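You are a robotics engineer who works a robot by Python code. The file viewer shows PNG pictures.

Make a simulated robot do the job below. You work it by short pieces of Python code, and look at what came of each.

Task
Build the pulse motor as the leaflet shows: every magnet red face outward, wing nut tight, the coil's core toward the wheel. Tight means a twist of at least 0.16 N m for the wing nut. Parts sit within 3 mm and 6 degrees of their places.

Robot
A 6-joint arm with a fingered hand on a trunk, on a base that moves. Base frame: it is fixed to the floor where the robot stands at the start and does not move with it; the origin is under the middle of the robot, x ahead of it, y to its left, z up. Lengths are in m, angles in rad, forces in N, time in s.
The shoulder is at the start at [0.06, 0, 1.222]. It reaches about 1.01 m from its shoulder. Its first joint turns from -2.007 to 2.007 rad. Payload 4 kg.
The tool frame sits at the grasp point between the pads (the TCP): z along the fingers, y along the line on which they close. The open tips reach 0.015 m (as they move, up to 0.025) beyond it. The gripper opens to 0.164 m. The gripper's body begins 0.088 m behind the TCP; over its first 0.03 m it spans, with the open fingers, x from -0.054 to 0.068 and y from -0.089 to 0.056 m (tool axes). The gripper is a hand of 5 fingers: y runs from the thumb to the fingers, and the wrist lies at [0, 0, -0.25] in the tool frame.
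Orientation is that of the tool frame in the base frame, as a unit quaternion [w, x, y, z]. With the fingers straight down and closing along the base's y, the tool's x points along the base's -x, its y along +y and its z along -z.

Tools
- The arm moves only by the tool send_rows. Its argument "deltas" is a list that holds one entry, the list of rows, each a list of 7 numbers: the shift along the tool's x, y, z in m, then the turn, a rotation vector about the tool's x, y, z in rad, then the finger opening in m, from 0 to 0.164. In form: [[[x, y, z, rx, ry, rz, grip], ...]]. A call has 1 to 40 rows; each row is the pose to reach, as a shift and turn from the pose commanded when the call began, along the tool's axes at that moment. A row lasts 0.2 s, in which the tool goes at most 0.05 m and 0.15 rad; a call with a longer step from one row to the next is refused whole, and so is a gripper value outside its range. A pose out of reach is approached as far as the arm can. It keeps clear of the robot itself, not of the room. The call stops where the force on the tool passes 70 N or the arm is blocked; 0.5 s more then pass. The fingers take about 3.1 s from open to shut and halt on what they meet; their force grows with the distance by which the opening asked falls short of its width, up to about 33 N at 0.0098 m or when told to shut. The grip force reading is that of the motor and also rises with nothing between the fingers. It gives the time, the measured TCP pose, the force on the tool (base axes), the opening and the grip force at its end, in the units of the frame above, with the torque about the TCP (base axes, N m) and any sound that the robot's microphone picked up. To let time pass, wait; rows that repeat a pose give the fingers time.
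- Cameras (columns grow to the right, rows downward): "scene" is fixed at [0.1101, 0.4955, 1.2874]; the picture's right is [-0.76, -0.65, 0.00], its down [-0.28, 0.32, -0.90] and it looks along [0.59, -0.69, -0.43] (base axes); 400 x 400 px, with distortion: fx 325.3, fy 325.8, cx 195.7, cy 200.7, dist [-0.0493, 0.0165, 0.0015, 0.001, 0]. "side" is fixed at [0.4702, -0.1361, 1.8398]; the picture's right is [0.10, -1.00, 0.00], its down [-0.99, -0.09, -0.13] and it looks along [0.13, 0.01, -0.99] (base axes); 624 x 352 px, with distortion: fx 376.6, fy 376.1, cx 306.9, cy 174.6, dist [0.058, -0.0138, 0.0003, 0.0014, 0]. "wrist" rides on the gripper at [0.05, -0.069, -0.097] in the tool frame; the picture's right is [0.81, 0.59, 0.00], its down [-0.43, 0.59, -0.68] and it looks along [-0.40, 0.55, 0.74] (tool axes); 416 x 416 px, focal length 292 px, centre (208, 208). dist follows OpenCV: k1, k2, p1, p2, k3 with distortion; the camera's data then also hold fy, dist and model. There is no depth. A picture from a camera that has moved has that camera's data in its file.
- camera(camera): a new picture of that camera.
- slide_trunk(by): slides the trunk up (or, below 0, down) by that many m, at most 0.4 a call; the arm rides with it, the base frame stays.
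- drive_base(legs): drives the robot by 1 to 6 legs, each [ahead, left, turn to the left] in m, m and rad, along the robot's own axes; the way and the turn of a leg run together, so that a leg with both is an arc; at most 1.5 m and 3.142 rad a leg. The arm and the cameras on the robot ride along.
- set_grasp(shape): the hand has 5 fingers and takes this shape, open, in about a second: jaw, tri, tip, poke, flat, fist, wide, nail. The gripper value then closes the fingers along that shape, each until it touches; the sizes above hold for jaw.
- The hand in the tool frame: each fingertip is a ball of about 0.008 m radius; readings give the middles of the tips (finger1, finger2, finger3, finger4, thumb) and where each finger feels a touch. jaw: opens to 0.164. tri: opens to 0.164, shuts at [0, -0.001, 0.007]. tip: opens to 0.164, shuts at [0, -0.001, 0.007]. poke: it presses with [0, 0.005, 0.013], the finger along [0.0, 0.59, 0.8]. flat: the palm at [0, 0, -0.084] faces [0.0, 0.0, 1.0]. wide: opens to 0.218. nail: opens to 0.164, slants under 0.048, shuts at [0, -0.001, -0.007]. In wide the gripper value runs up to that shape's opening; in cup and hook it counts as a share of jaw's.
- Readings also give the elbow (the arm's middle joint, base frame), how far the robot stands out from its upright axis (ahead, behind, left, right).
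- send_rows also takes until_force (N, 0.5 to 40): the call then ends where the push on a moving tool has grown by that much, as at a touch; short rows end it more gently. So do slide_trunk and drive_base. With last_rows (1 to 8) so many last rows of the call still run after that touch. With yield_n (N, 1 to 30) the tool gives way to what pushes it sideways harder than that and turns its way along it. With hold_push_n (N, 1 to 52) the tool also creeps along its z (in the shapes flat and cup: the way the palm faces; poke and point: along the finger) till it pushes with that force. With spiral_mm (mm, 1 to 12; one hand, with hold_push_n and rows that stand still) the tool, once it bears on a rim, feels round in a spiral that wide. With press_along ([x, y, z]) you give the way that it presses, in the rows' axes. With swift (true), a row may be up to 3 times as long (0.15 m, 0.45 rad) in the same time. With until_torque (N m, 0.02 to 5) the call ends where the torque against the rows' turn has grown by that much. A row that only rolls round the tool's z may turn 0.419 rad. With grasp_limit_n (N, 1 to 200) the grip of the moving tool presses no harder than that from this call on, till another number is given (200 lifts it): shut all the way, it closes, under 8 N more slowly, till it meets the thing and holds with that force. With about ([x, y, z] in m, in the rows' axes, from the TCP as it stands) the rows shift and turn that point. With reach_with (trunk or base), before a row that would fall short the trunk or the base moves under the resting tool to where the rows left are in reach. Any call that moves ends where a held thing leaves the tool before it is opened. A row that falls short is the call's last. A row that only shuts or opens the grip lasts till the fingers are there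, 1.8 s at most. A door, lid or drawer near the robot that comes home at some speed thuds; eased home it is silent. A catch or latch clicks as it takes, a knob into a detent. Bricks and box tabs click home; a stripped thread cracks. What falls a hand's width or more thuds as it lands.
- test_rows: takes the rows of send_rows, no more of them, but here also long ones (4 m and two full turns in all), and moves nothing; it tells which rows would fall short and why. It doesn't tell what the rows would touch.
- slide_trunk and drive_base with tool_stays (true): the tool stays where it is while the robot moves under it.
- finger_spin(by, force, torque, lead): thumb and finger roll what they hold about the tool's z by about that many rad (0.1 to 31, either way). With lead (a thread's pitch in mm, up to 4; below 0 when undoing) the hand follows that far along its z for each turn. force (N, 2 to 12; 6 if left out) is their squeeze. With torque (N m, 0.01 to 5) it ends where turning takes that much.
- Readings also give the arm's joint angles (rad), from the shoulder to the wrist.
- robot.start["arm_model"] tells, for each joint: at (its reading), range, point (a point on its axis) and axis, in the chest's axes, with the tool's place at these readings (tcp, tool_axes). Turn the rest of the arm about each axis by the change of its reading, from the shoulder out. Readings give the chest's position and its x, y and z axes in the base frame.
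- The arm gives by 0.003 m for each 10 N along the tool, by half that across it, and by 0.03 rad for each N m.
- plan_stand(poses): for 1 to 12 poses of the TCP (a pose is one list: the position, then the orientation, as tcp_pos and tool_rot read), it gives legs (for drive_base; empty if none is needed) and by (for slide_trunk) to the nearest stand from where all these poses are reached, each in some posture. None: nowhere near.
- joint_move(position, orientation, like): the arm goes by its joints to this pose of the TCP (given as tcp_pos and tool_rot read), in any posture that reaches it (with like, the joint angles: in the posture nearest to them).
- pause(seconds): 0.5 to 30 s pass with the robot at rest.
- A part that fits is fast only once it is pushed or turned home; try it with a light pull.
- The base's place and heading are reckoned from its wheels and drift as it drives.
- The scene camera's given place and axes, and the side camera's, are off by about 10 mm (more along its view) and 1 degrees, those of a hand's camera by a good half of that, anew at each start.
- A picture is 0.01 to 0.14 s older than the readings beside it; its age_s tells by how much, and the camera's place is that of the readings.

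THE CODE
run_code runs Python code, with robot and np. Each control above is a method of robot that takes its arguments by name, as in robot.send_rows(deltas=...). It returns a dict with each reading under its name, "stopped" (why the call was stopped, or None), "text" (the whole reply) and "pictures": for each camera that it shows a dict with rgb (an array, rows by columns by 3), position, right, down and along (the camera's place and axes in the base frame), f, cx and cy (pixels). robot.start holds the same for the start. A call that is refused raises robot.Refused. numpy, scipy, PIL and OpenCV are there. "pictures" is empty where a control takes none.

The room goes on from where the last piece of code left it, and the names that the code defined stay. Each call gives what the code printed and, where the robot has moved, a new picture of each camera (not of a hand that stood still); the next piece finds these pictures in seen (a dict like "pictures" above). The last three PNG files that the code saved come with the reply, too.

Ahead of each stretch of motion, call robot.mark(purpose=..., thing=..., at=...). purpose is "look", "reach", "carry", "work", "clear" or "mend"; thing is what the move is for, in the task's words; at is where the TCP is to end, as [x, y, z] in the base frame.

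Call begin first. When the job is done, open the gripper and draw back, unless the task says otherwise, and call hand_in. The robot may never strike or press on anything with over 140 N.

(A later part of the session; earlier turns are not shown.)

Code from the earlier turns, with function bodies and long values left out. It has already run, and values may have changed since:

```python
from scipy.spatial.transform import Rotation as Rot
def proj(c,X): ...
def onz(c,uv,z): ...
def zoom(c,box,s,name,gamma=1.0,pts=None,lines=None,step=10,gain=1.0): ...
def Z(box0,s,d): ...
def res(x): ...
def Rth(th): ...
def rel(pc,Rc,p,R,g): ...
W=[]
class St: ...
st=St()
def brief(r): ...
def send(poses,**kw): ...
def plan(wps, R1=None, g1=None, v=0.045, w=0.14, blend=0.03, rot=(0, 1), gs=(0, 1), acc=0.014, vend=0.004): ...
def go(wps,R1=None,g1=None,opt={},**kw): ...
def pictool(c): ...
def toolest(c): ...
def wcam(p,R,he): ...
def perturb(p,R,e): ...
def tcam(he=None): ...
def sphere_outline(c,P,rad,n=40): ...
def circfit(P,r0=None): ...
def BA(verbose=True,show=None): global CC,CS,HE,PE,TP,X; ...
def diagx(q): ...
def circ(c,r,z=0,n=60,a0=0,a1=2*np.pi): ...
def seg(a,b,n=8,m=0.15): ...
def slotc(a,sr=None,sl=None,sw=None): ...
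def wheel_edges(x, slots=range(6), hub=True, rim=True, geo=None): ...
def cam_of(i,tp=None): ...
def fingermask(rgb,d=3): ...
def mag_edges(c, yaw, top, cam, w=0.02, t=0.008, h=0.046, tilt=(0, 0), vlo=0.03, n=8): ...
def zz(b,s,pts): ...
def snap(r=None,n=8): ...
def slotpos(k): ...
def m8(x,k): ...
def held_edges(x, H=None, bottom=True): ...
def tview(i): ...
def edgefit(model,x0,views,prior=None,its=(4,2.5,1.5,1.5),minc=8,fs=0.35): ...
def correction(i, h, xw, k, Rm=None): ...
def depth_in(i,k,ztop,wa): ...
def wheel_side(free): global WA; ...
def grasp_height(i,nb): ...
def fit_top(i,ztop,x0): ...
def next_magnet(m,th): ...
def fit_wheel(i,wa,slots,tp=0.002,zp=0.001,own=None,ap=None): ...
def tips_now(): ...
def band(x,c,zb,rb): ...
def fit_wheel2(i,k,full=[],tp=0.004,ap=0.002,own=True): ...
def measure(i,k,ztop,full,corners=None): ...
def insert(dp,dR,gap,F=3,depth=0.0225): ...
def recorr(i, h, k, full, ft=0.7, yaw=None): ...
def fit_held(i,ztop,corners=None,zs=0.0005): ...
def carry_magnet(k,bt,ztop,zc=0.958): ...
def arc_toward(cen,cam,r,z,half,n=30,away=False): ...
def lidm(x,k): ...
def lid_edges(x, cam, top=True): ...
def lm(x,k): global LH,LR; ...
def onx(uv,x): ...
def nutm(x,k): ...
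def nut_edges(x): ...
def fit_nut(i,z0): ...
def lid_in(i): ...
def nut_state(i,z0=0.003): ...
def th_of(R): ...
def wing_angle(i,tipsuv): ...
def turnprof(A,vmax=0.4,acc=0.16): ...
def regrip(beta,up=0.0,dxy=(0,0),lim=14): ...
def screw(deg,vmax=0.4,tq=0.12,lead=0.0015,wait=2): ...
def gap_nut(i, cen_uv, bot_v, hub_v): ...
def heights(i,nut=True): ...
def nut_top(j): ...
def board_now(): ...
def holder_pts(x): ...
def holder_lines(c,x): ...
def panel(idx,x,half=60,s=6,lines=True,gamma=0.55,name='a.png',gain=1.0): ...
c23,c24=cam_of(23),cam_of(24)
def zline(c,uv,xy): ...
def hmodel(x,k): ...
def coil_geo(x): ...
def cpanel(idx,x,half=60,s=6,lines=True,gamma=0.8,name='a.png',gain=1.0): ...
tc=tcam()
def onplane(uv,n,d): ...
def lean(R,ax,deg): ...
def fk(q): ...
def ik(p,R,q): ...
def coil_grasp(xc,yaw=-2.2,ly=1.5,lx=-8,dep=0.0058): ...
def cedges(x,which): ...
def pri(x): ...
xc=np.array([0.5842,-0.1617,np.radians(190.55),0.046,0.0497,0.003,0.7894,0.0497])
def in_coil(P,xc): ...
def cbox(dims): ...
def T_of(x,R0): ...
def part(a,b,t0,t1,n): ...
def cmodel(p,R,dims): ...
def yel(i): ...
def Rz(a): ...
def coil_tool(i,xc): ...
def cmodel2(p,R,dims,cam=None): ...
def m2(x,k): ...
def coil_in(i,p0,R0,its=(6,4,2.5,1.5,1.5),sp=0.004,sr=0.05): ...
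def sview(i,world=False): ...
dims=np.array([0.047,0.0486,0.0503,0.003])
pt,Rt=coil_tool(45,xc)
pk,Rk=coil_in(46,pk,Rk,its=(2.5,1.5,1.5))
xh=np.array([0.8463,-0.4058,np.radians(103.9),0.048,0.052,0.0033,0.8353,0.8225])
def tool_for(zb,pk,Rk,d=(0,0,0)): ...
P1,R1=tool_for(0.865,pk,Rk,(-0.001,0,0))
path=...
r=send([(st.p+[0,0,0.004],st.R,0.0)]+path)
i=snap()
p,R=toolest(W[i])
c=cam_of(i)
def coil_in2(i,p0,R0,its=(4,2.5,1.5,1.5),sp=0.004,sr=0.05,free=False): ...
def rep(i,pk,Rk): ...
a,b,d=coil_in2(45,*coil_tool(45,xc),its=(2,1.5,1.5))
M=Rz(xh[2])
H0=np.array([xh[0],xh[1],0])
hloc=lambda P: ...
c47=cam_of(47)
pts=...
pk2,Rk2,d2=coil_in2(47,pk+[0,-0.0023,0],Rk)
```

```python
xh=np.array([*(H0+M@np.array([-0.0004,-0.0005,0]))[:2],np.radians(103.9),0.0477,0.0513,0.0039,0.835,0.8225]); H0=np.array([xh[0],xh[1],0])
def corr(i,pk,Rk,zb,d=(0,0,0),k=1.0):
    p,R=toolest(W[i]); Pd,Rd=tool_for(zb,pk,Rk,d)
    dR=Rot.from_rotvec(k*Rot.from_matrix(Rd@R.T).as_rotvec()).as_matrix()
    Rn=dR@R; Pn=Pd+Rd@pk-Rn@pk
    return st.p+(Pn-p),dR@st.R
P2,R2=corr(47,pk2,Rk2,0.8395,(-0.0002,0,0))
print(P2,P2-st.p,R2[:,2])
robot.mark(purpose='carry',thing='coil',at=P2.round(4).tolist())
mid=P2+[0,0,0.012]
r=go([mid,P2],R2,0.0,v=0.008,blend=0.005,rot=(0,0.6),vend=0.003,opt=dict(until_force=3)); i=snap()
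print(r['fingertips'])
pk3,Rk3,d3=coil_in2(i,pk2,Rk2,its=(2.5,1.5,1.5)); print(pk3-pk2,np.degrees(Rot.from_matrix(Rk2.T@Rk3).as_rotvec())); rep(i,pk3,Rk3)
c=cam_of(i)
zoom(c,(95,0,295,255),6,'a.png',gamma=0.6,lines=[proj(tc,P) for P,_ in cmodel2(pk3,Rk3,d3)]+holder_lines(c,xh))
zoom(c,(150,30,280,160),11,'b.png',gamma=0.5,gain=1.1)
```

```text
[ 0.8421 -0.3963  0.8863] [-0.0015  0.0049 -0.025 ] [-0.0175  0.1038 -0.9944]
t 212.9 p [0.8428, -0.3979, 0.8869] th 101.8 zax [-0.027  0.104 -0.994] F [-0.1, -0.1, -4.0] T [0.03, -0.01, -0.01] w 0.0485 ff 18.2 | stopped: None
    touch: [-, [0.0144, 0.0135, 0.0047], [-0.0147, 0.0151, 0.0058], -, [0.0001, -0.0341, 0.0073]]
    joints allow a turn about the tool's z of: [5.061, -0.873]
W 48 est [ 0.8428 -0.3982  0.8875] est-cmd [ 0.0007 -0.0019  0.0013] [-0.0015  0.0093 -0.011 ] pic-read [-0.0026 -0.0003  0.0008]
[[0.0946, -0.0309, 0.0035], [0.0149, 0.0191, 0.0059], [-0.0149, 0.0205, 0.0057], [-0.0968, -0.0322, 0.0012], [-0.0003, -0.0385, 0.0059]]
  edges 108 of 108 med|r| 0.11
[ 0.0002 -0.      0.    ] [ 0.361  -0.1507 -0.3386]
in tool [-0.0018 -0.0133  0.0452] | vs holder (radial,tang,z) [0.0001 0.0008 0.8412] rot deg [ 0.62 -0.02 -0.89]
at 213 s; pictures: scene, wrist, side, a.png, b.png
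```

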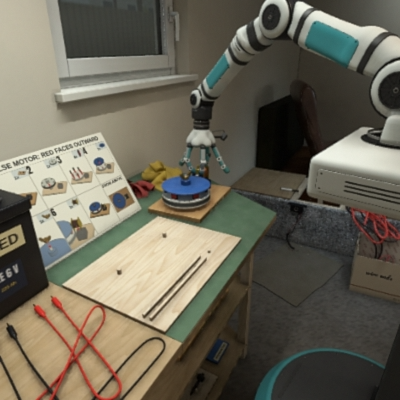

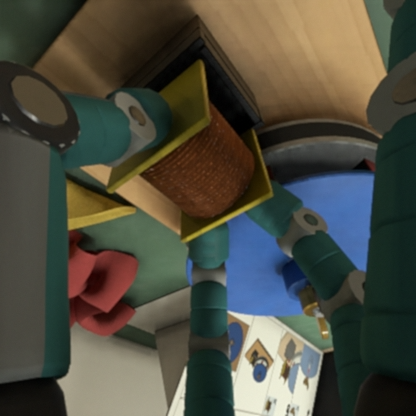

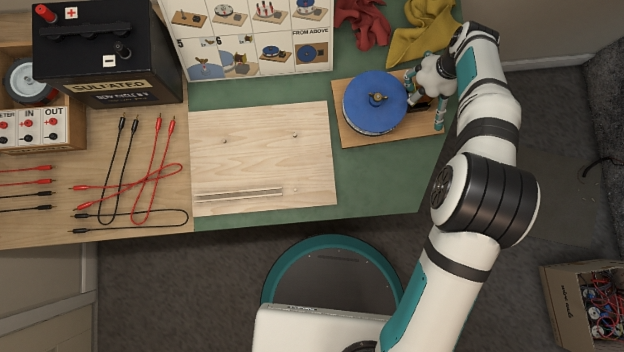

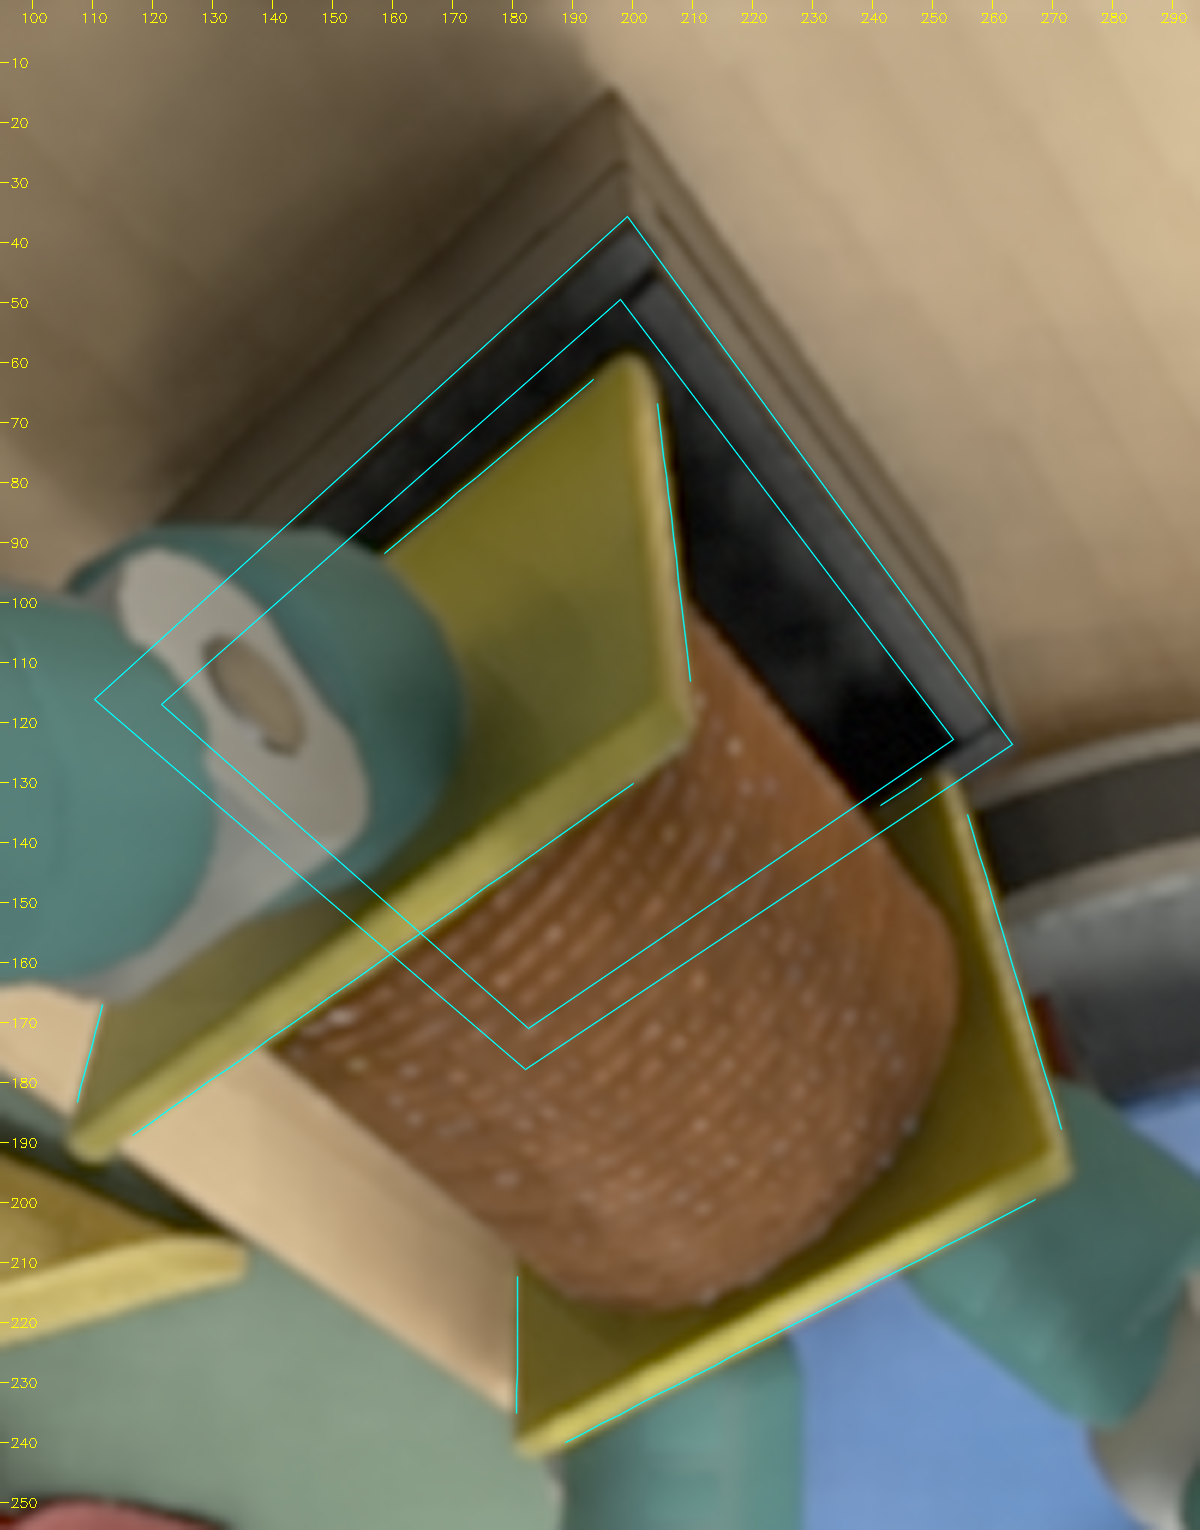

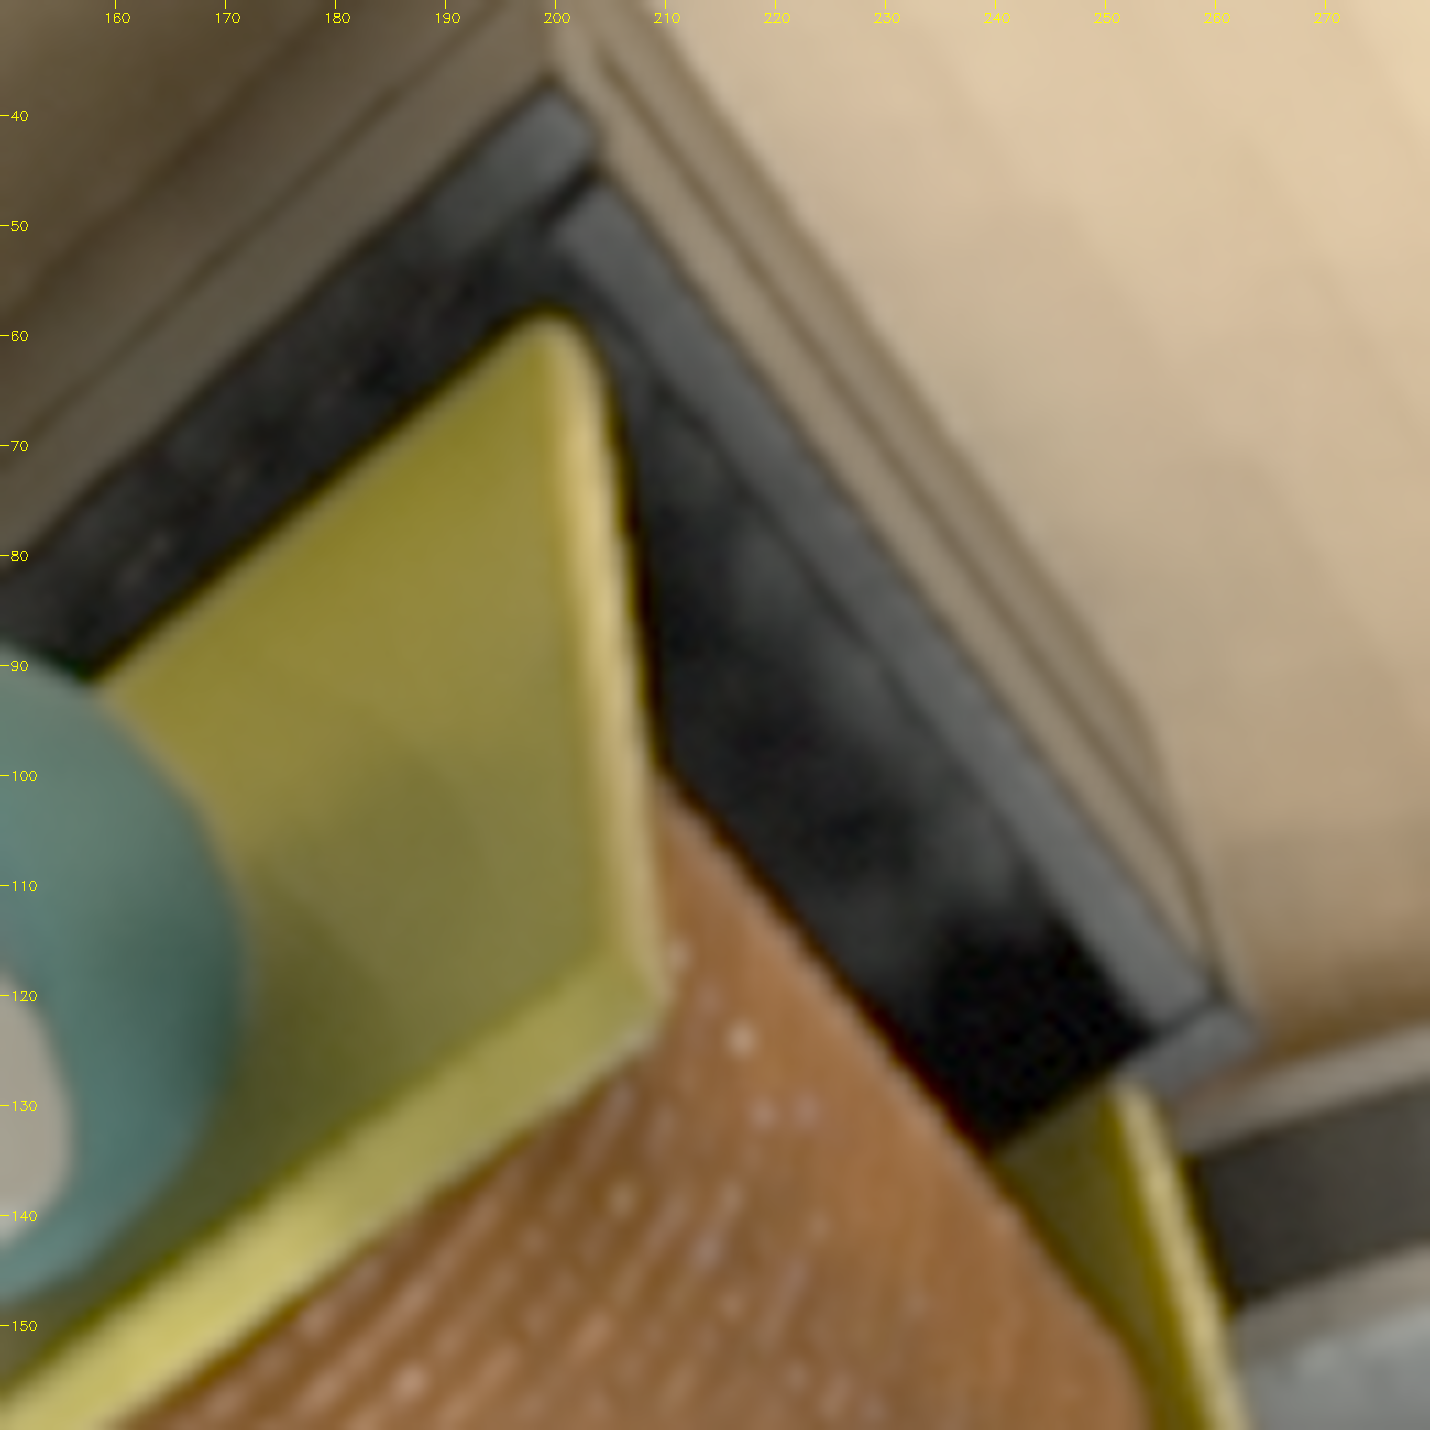

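```python
def hfit(i,t0=0.55):
    c=cam_of(i)
    def hm(x,k):
        I,O,F,B=holder_pts([x[0],x[1],x[2],xh[3],xh[4],xh[5],0.835,0.8225])
        # order: front-near(+u,+v), front-far, back-far, back-near
        dn=np.array([0,0,-0.0007]); u=Rz(x[2])[:,0]; v=Rz(x[2])[:,1]
        return [(part(O[3],O[2],0.05,t0,16)+0.0003*u+0.4*dn,0),(part(O[3],O[0],0.2,0.85,16)-0.0003*v+0.4*dn,0),
                (part(B[3],B[2],0.05,0.6,12),0),(part(B[3],B[0],0.08,0.9,14),0)]
    f=edgefit(hm,xh[:3],[c],prior=lambda x:np.r_[(x[:2]-xh[:2])/0.002,(x[2]-xh[2])/0.02],its=(2,1.5,1.5),minc=2.5)
    print(i,'holder',hloc([f[0],f[1],0])[0].round(4),round(np.degrees(f[2]),2)); return f,hm(f,0),c
f47,_,_=hfit(47); f48,L,c=hfit(48)
for k,v in {'inner back-near':(198.2,50.3),'inner front-near':(253.8,123.8),'outer back-near':(199.6,36.3),'outer front-near':(264.3,122.8)}.items(): print(k,hloc(onz(c,[v],0.835))[0].round(4))
p,R=toolest(W[48])
g=cbox([0.046,0.0495,0.05,0.003]); bc=np.array([g[0][0],g[0][3],g[3][3],g[3][0]])
print('coil bottom corners',hloc(p+(pk3+bc@Rk3.T)@R.T).round(4))
tp=p+W[48]['tips']@R.T; print('tips r from shaft',np.linalg.norm(tp[:,:2]-[0.8162,-0.2855],axis=1).round(4),'z at seat',(tp[:,2]-(0.8412-0.8225)).round(4)); print(tp.round(3))
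zoom(c,(130,0,280,150),8,'a.png',gamma=0.5,lines=[proj(c,P) for P,_ in L])
```

```text
edges 56 of 58 med|r| 0.21
47 holder [-0.0002  0.0004  0.    ] 104.09
  edges 51 of 58 med|r| 0.19
48 holder [-0.0001  0.0004  0.    ] 104.16
inner back-near [-0.0234  0.0255  0.835 ]
inner front-near [0.0245 0.0255 0.835 ]
outer back-near [-0.0274  0.0295  0.835 ]
outer front-near [0.0277 0.0302 0.835 ]
coil bottom corners [[ 0.0235  0.0252  0.8415]
 [ 0.0228 -0.0243  0.8409]
 [-0.0232 -0.0236  0.8409]
 [-0.0225  0.0259  0.8414]]
tips r from shaft [0.1726 0.0969 0.0964 0.1781 0.1535] z at seat [0.8625 0.865  0.8653 0.8639 0.8589]
[[ 0.756 -0.447  0.881]
 [ 0.824 -0.382  0.884]
 [ 0.853 -0.375  0.884]
 [ 0.944 -0.409  0.883]
 [ 0.851 -0.435  0.878]]
at 213 s; pictures: a.png
```

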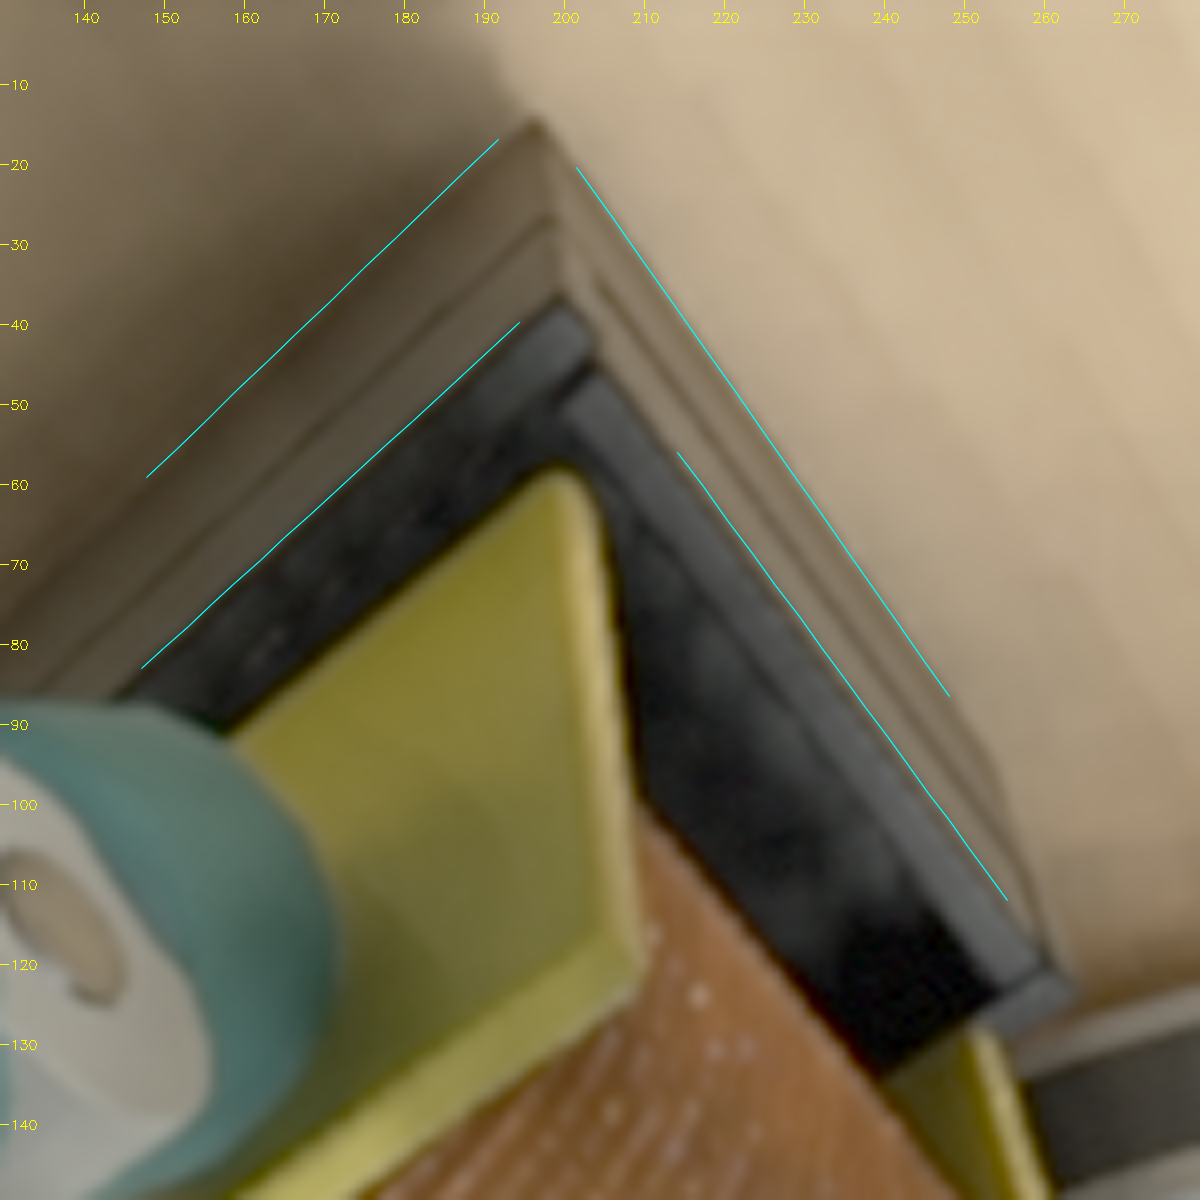

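```python
xh[2]=np.radians(104.05)
Pa,Ra=corr(48,pk3,Rk3,0.8375,(0.0001,0.0,0))
poses=[(0.5*(st.p+Pa)+0.5*np.r_[(Pa-st.p)[:2],0],Ra,0.0),(Pa,Ra,0.0)]+[(Pa-[0,0,d],Ra,0.0) for d in (0.0015,0.003,0.005,0.0075,0.010,0.012,0.0135,0.015,0.016,0.017,0.018)]
robot.mark(purpose='carry',thing='coil',at=(Pa-[0,0,0.015]).round(4).tolist())
r=send(poses,until_force=4); i=snap()
print(r['fingertips'])
pk4,Rk4,d4=coil_in2(i,pk3,Rk3,its=(3,2,1.5,1.5)); print(pk4-pk3,np.degrees(Rot.from_matrix(Rk3.T@Rk4).as_rotvec())); rep(i,pk4,Rk4)
c=cam_of(i)
zoom(c,(95,0,315,255),6,'a.png',gamma=0.6)
```

```text
t 214.5 p [0.8429, -0.3989, 0.8825] th 103.0 zax [-0.016  0.101 -0.995] F [-0.2, -0.4, -2.3] T [0.02, -0.01, -0.03] w 0.05 ff 17.4 | stopped: stopped in row 5: the force on the tool changed by as much as was asked; the commanded pose now lies on the row's line, as far along as the tool got
    touch: [-, [0.0149, 0.0145, 0.0049], [-0.0159, 0.0148, 0.0054], -, [0.0, -0.0321, 0.0075]]
    joints allow a turn about the tool's z of: [5.061, -0.873]
    stopped in row 5: the force on the tool changed by as much as was asked; the commanded pose now lies on the row's line, as far along as the tool got
W 49 est [ 0.8434 -0.399   0.8823] est-cmd [ 0.0005 -0.0001 -0.0002] [ 0.0002 -0.0001  0.0007] pic-read [-0.0015  0.0001 -0.001 ]
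[[0.0946, -0.0309, 0.0035], [0.0151, 0.0204, 0.0063], [-0.0146, 0.0205, 0.0067], [-0.0968, -0.0322, 0.0012], [-0.0007, -0.037, 0.0058]]
  edges 104 of 108 med|r| 0.18
[-0.0002  0.0002 -0.0004] [-0.7947  0.4278  0.4096]
in tool [-0.002  -0.0131  0.0448] | vs holder (radial,tang,z) [-0.0008 -0.0006  0.8363] rot deg [-0.84  0.65  0.5 ]
at 215 s; pictures: scene, wrist, side, a.png
```

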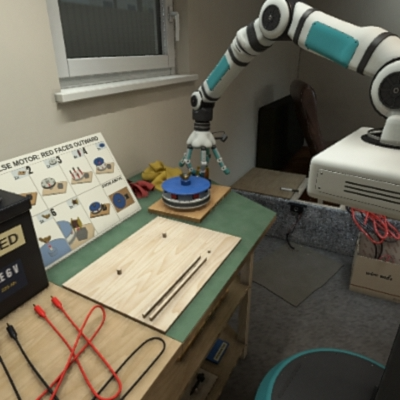

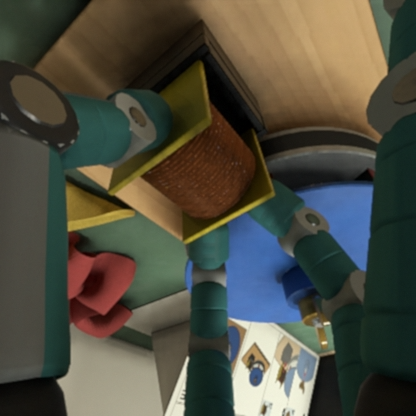

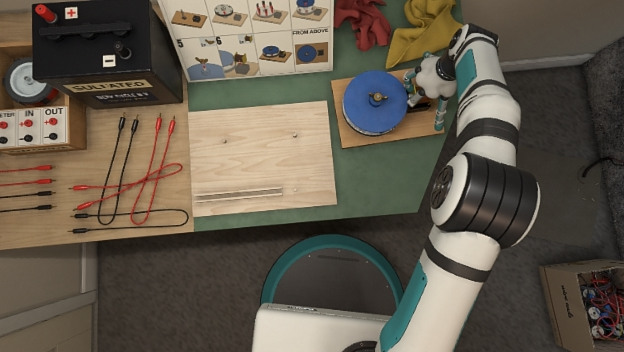

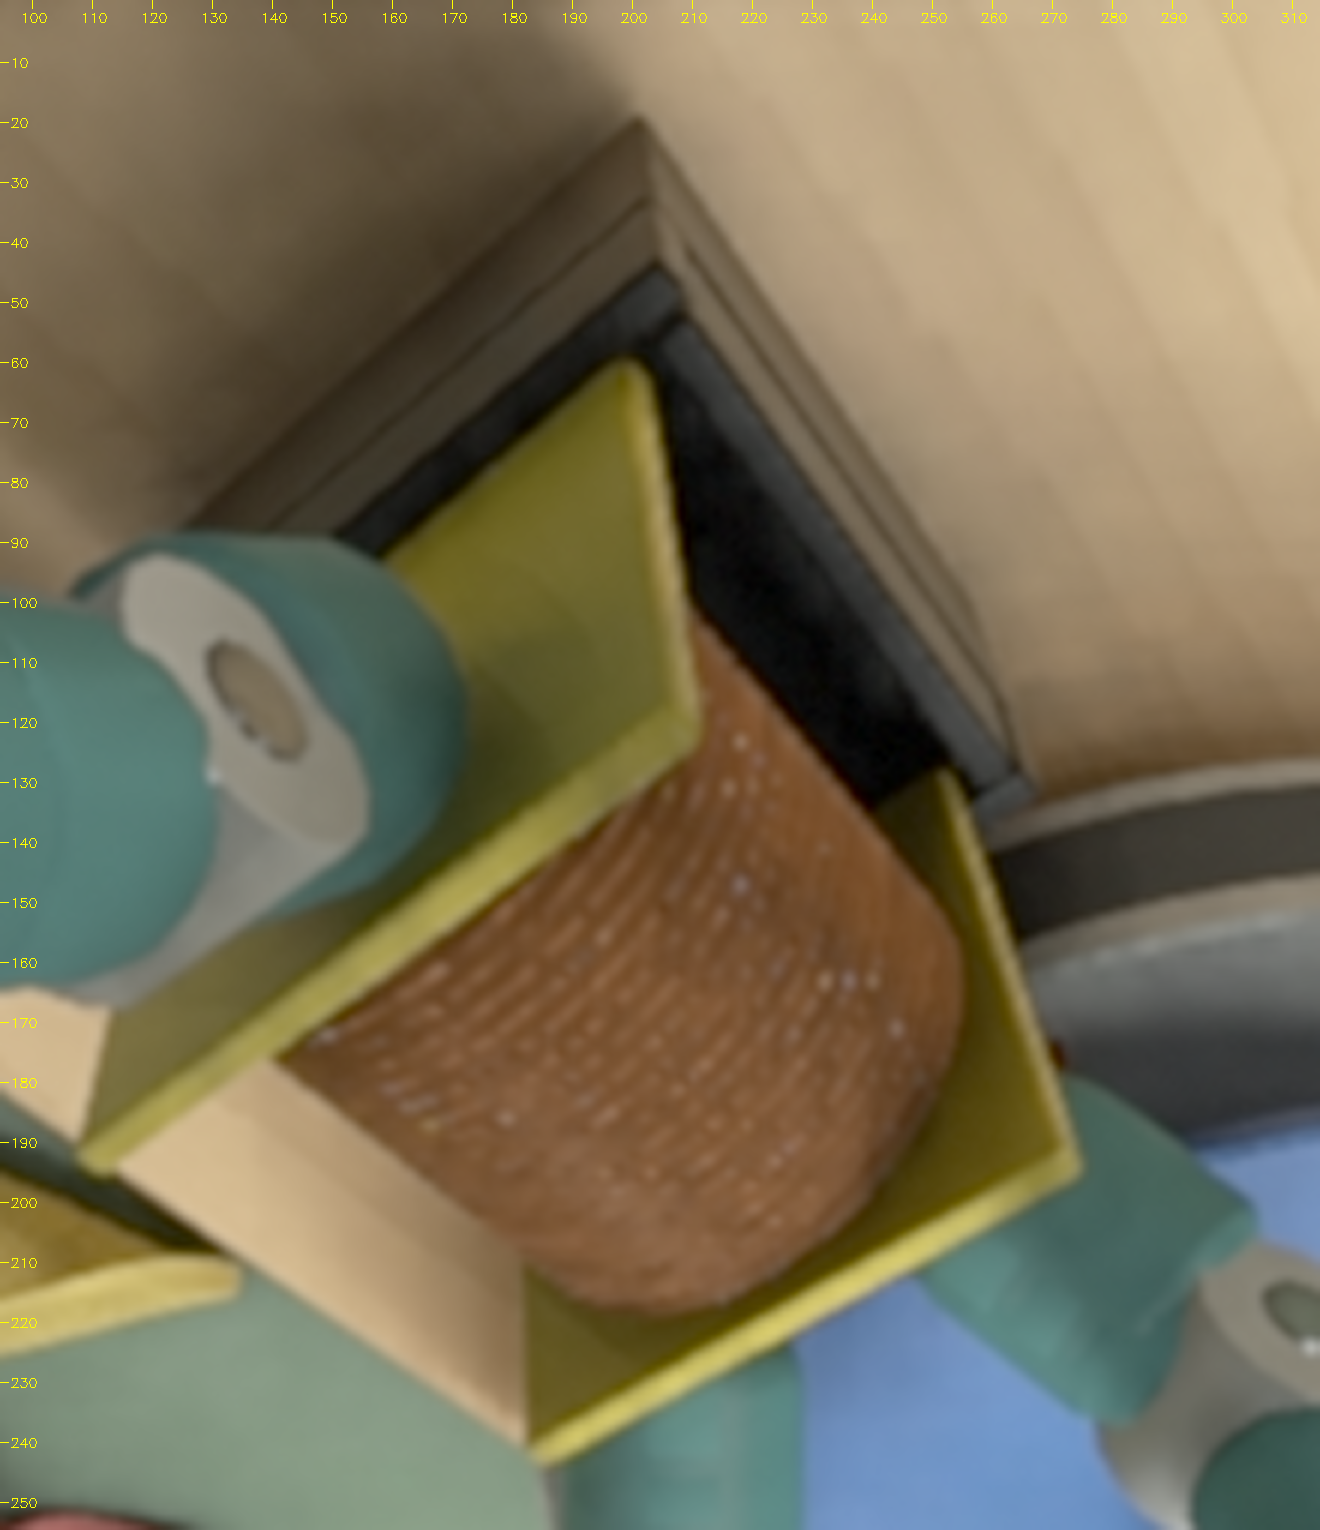

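```python
f49,L,c=hfit(49)
Mh=Rz(f49[2]); hl=lambda P:(np.atleast_2d(P)-[f49[0],f49[1],0])@Mh
p,R=toolest(W[49])
BC=p+(pk4+bc@Rk4.T)@R.T
print('coil bottom corners',hl(BC).round(4))
print('slid along rays to z=.835',hl(onz(c,proj(c,BC),0.835)).round(4))
zoom(c,(175,35,225,85),22,'a.png',gamma=0.45,gain=1.2,step=5)
zoom(c,(228,105,278,155),22,'b.png',gamma=0.45,gain=1.2,step=5)
zoom(c,(95,0,295,255),6,'c.png',gamma=0.6,lines=[proj(tc,P) for P,_ in cmodel2(pk4,Rk4,d4)]+[proj(c,P) for P,_ in L])
print(r['text'])
```

```text
edges 57 of 58 med|r| 0.21
49 holder [ 0.0001 -0.0005  0.    ] 104.28
coil bottom corners [[ 0.022   0.0247  0.8357]
 [ 0.0222 -0.0248  0.8365]
 [-0.0238 -0.025   0.837 ]
 [-0.024   0.0245  0.8362]]
slid along rays to z=.835 [[ 0.0224  0.0246  0.835 ]
 [ 0.0231 -0.0256  0.835 ]
 [-0.0232 -0.0261  0.835 ]
 [-0.0237  0.0243  0.835 ]]
time: 214.5
tcp_pos: [0.8429, -0.3989, 0.8825]
tool_rot: [-0.002, -0.113, 0.992, 0.051]
ft_force: [-0.2, -0.4, -2.3]
ft_torque: [0.02, -0.01, -0.03]
gripper_width: 0.05
finger_force: 17.4
shape: tip
fingertips: [[0.0946, -0.0309, 0.0035], [0.0151, 0.0204, 0.0063], [-0.0146, 0.0205, 0.0067], [-0.0968, -0.0322, 0.0012], [-0.0007, -0.037, 0.0058]]
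touch: [-, [0.0149, 0.0145, 0.0049], [-0.0159, 0.0148, 0.0054], -, [0.0, -0.0321, 0.0075]]
joint angles: [0.229, 1.045, 0.0, 1.232, 0.12, 0.904, -2.107]
elbow: [0.5227, -0.3495, 1.3657]
joints allow a turn about the tool's z of: [5.061, -0.873]
trunk travel left (down, up): [-0.75, 0.24]
robot x, y, heading: [0.1423, -0.2737, -0.003]
stands out: [0.814, 0.35, 0.308, 0.308]
chest position: [0.1465, -0.2739, 1.2217]
chest axes: [[1.0, -0.0024, -0.0024], [0.0024, 1.0, -0.0002], [0.0024, 0.0002, 1.0]]
stopped in row 5: the force on the tool changed by as much as was asked; the commanded pose now lies on the row's line, as far along as the tool got
at 215 s; pictures: a.png, b.png, c.png
```

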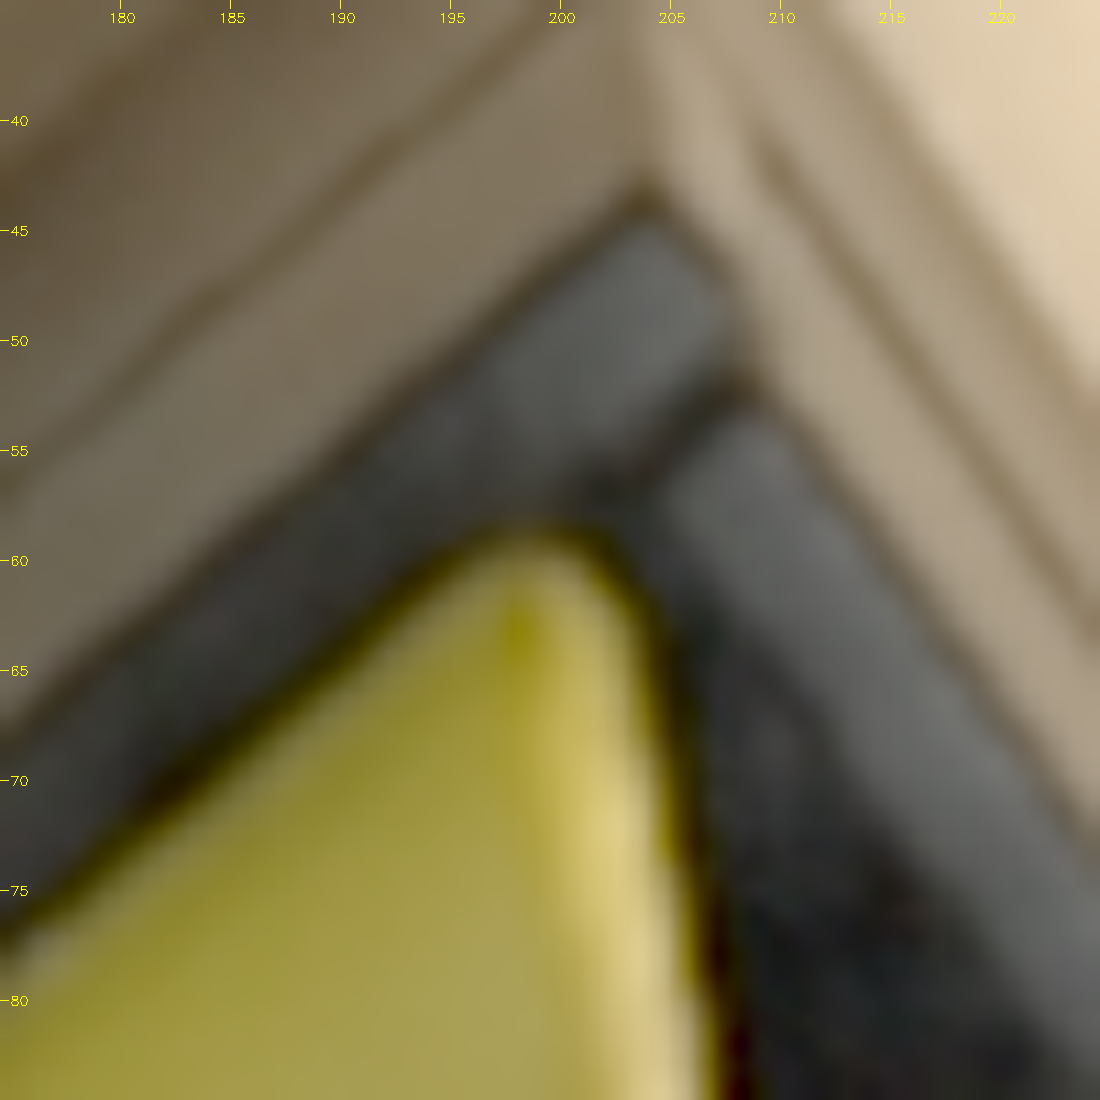

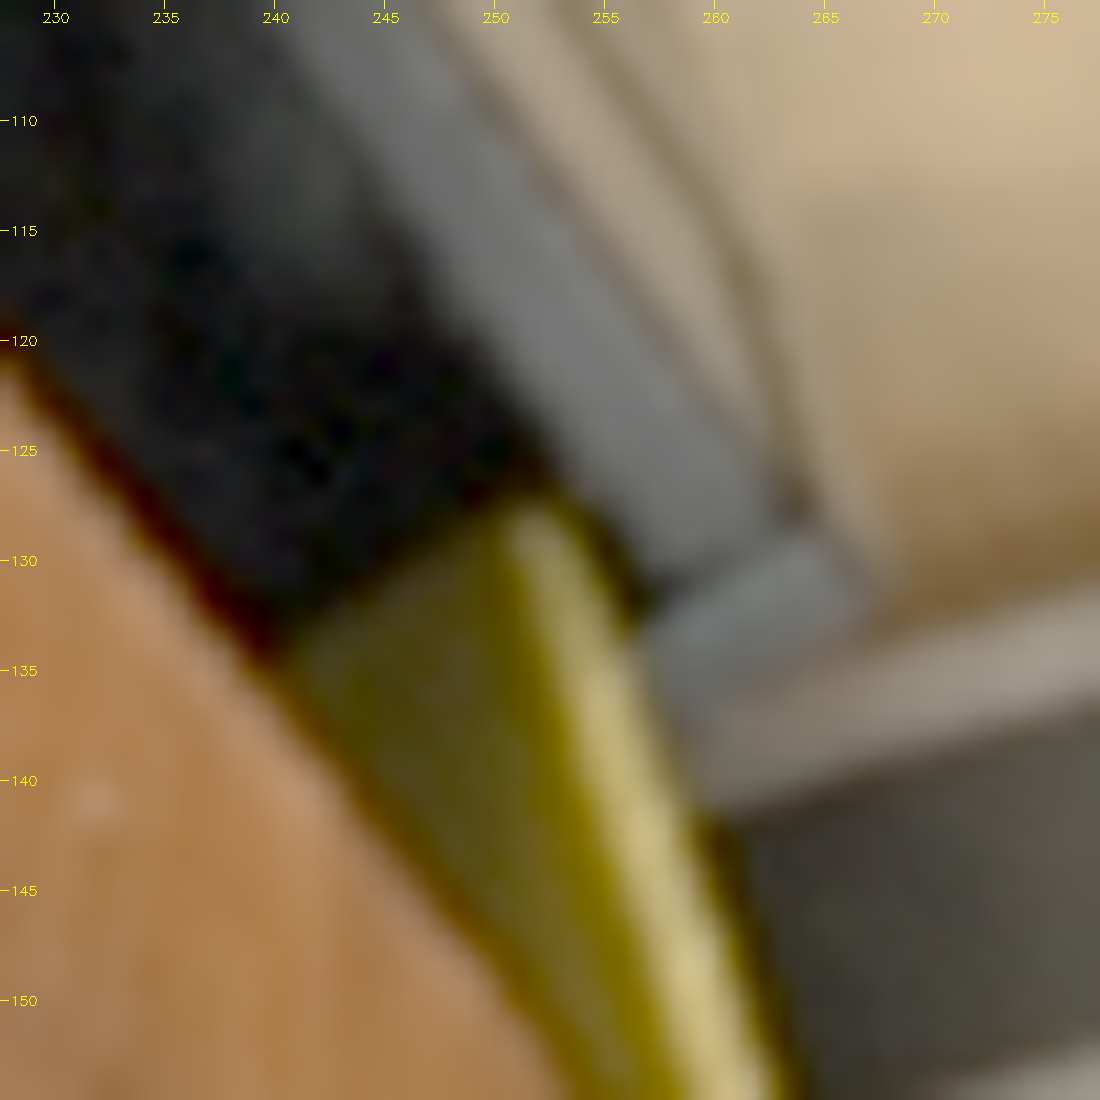

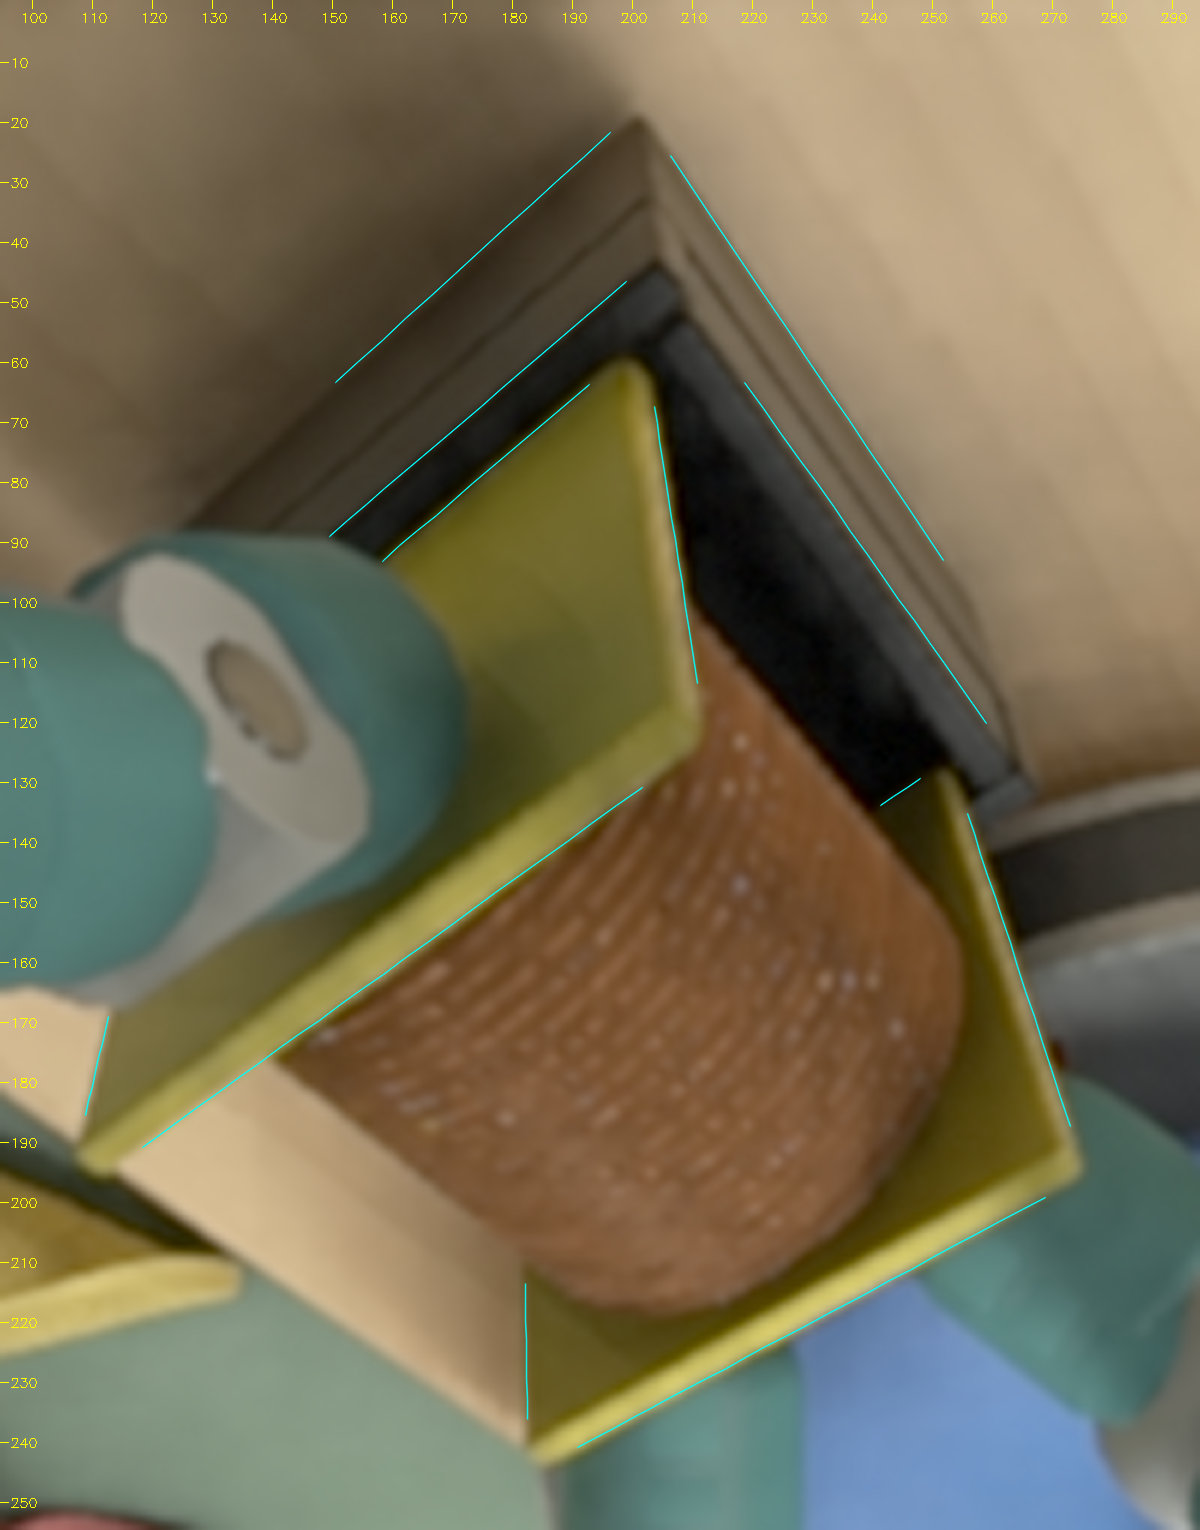

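```python
d=Mh@np.array([0.0011,0.0010,0])
Pb=st.p+d
poses=[(Pb+[0,0,0.0004],st.R,0.0),(Pb+[0,0,0.0002],st.R,0.0)]+[(Pb-[0,0,z],st.R,0.0) for z in (0.001,0.0025,0.0045,0.007,0.0095,0.0115,0.013,0.0145,0.0155,0.0165,0.0175)]
robot.mark(purpose='mend',thing='coil',at=(Pb-[0,0,0.0135]).round(4).tolist())
r=send(poses,until_force=4); i=snap()
print(r['fingertips'])
pk5,Rk5,d5=coil_in2(i,pk4,Rk4,its=(3,2,1.5,1.5)); print(pk5-pk4,np.degrees(Rot.from_matrix(Rk4.T@Rk5).as_rotvec())); rep(i,pk5,Rk5)
c=cam_of(i)
zoom(c,(95,0,335,275),5,'a.png',gamma=0.6)
```

```text
t 217.1 p [0.8413, -0.3973, 0.8708] th 103.0 zax [-0.016  0.101 -0.995] F [1.3, -0.9, -1.9] T [0.01, 0.02, -0.02] w 0.0499 ff 18.0 | stopped: stopped in row 10: the force on the tool changed by as much as was asked; the commanded pose now lies on the row's line, as far along as the tool got
    touch: [-, [0.0149, 0.014, 0.0048], [-0.0175, 0.0151, 0.0043], -, [-0.0002, -0.033, 0.0061]]
    joints allow a turn about the tool's z of: [5.061, -0.873]
    stopped in row 10: the force on the tool changed by as much as was asked; the commanded pose now lies on the row's line, as far along as the tool got
W 50 est [ 0.842  -0.3979  0.8706] est-cmd [ 0.0007 -0.0006 -0.0002] [ 0.     -0.0002 -0.0002] pic-read [-0.0012 -0.001  -0.0009]
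[[0.0946, -0.0309, 0.0035], [0.0151, 0.019, 0.0055], [-0.0155, 0.02, 0.0057], [-0.0968, -0.0322, 0.0012], [-0.0012, -0.0388, 0.0062]]
  edges 91 of 108 med|r| 0.12
[ 0.0005 -0.0003 -0.    ] [ 1.0869 -0.3173 -0.4279]
in tool [-0.0014 -0.0134  0.0448] | vs holder (radial,tang,z) [0.0002 0.0011 0.8247] rot deg [0.24 0.34 0.02]
at 217 s; pictures: scene, wrist, side, a.png
```

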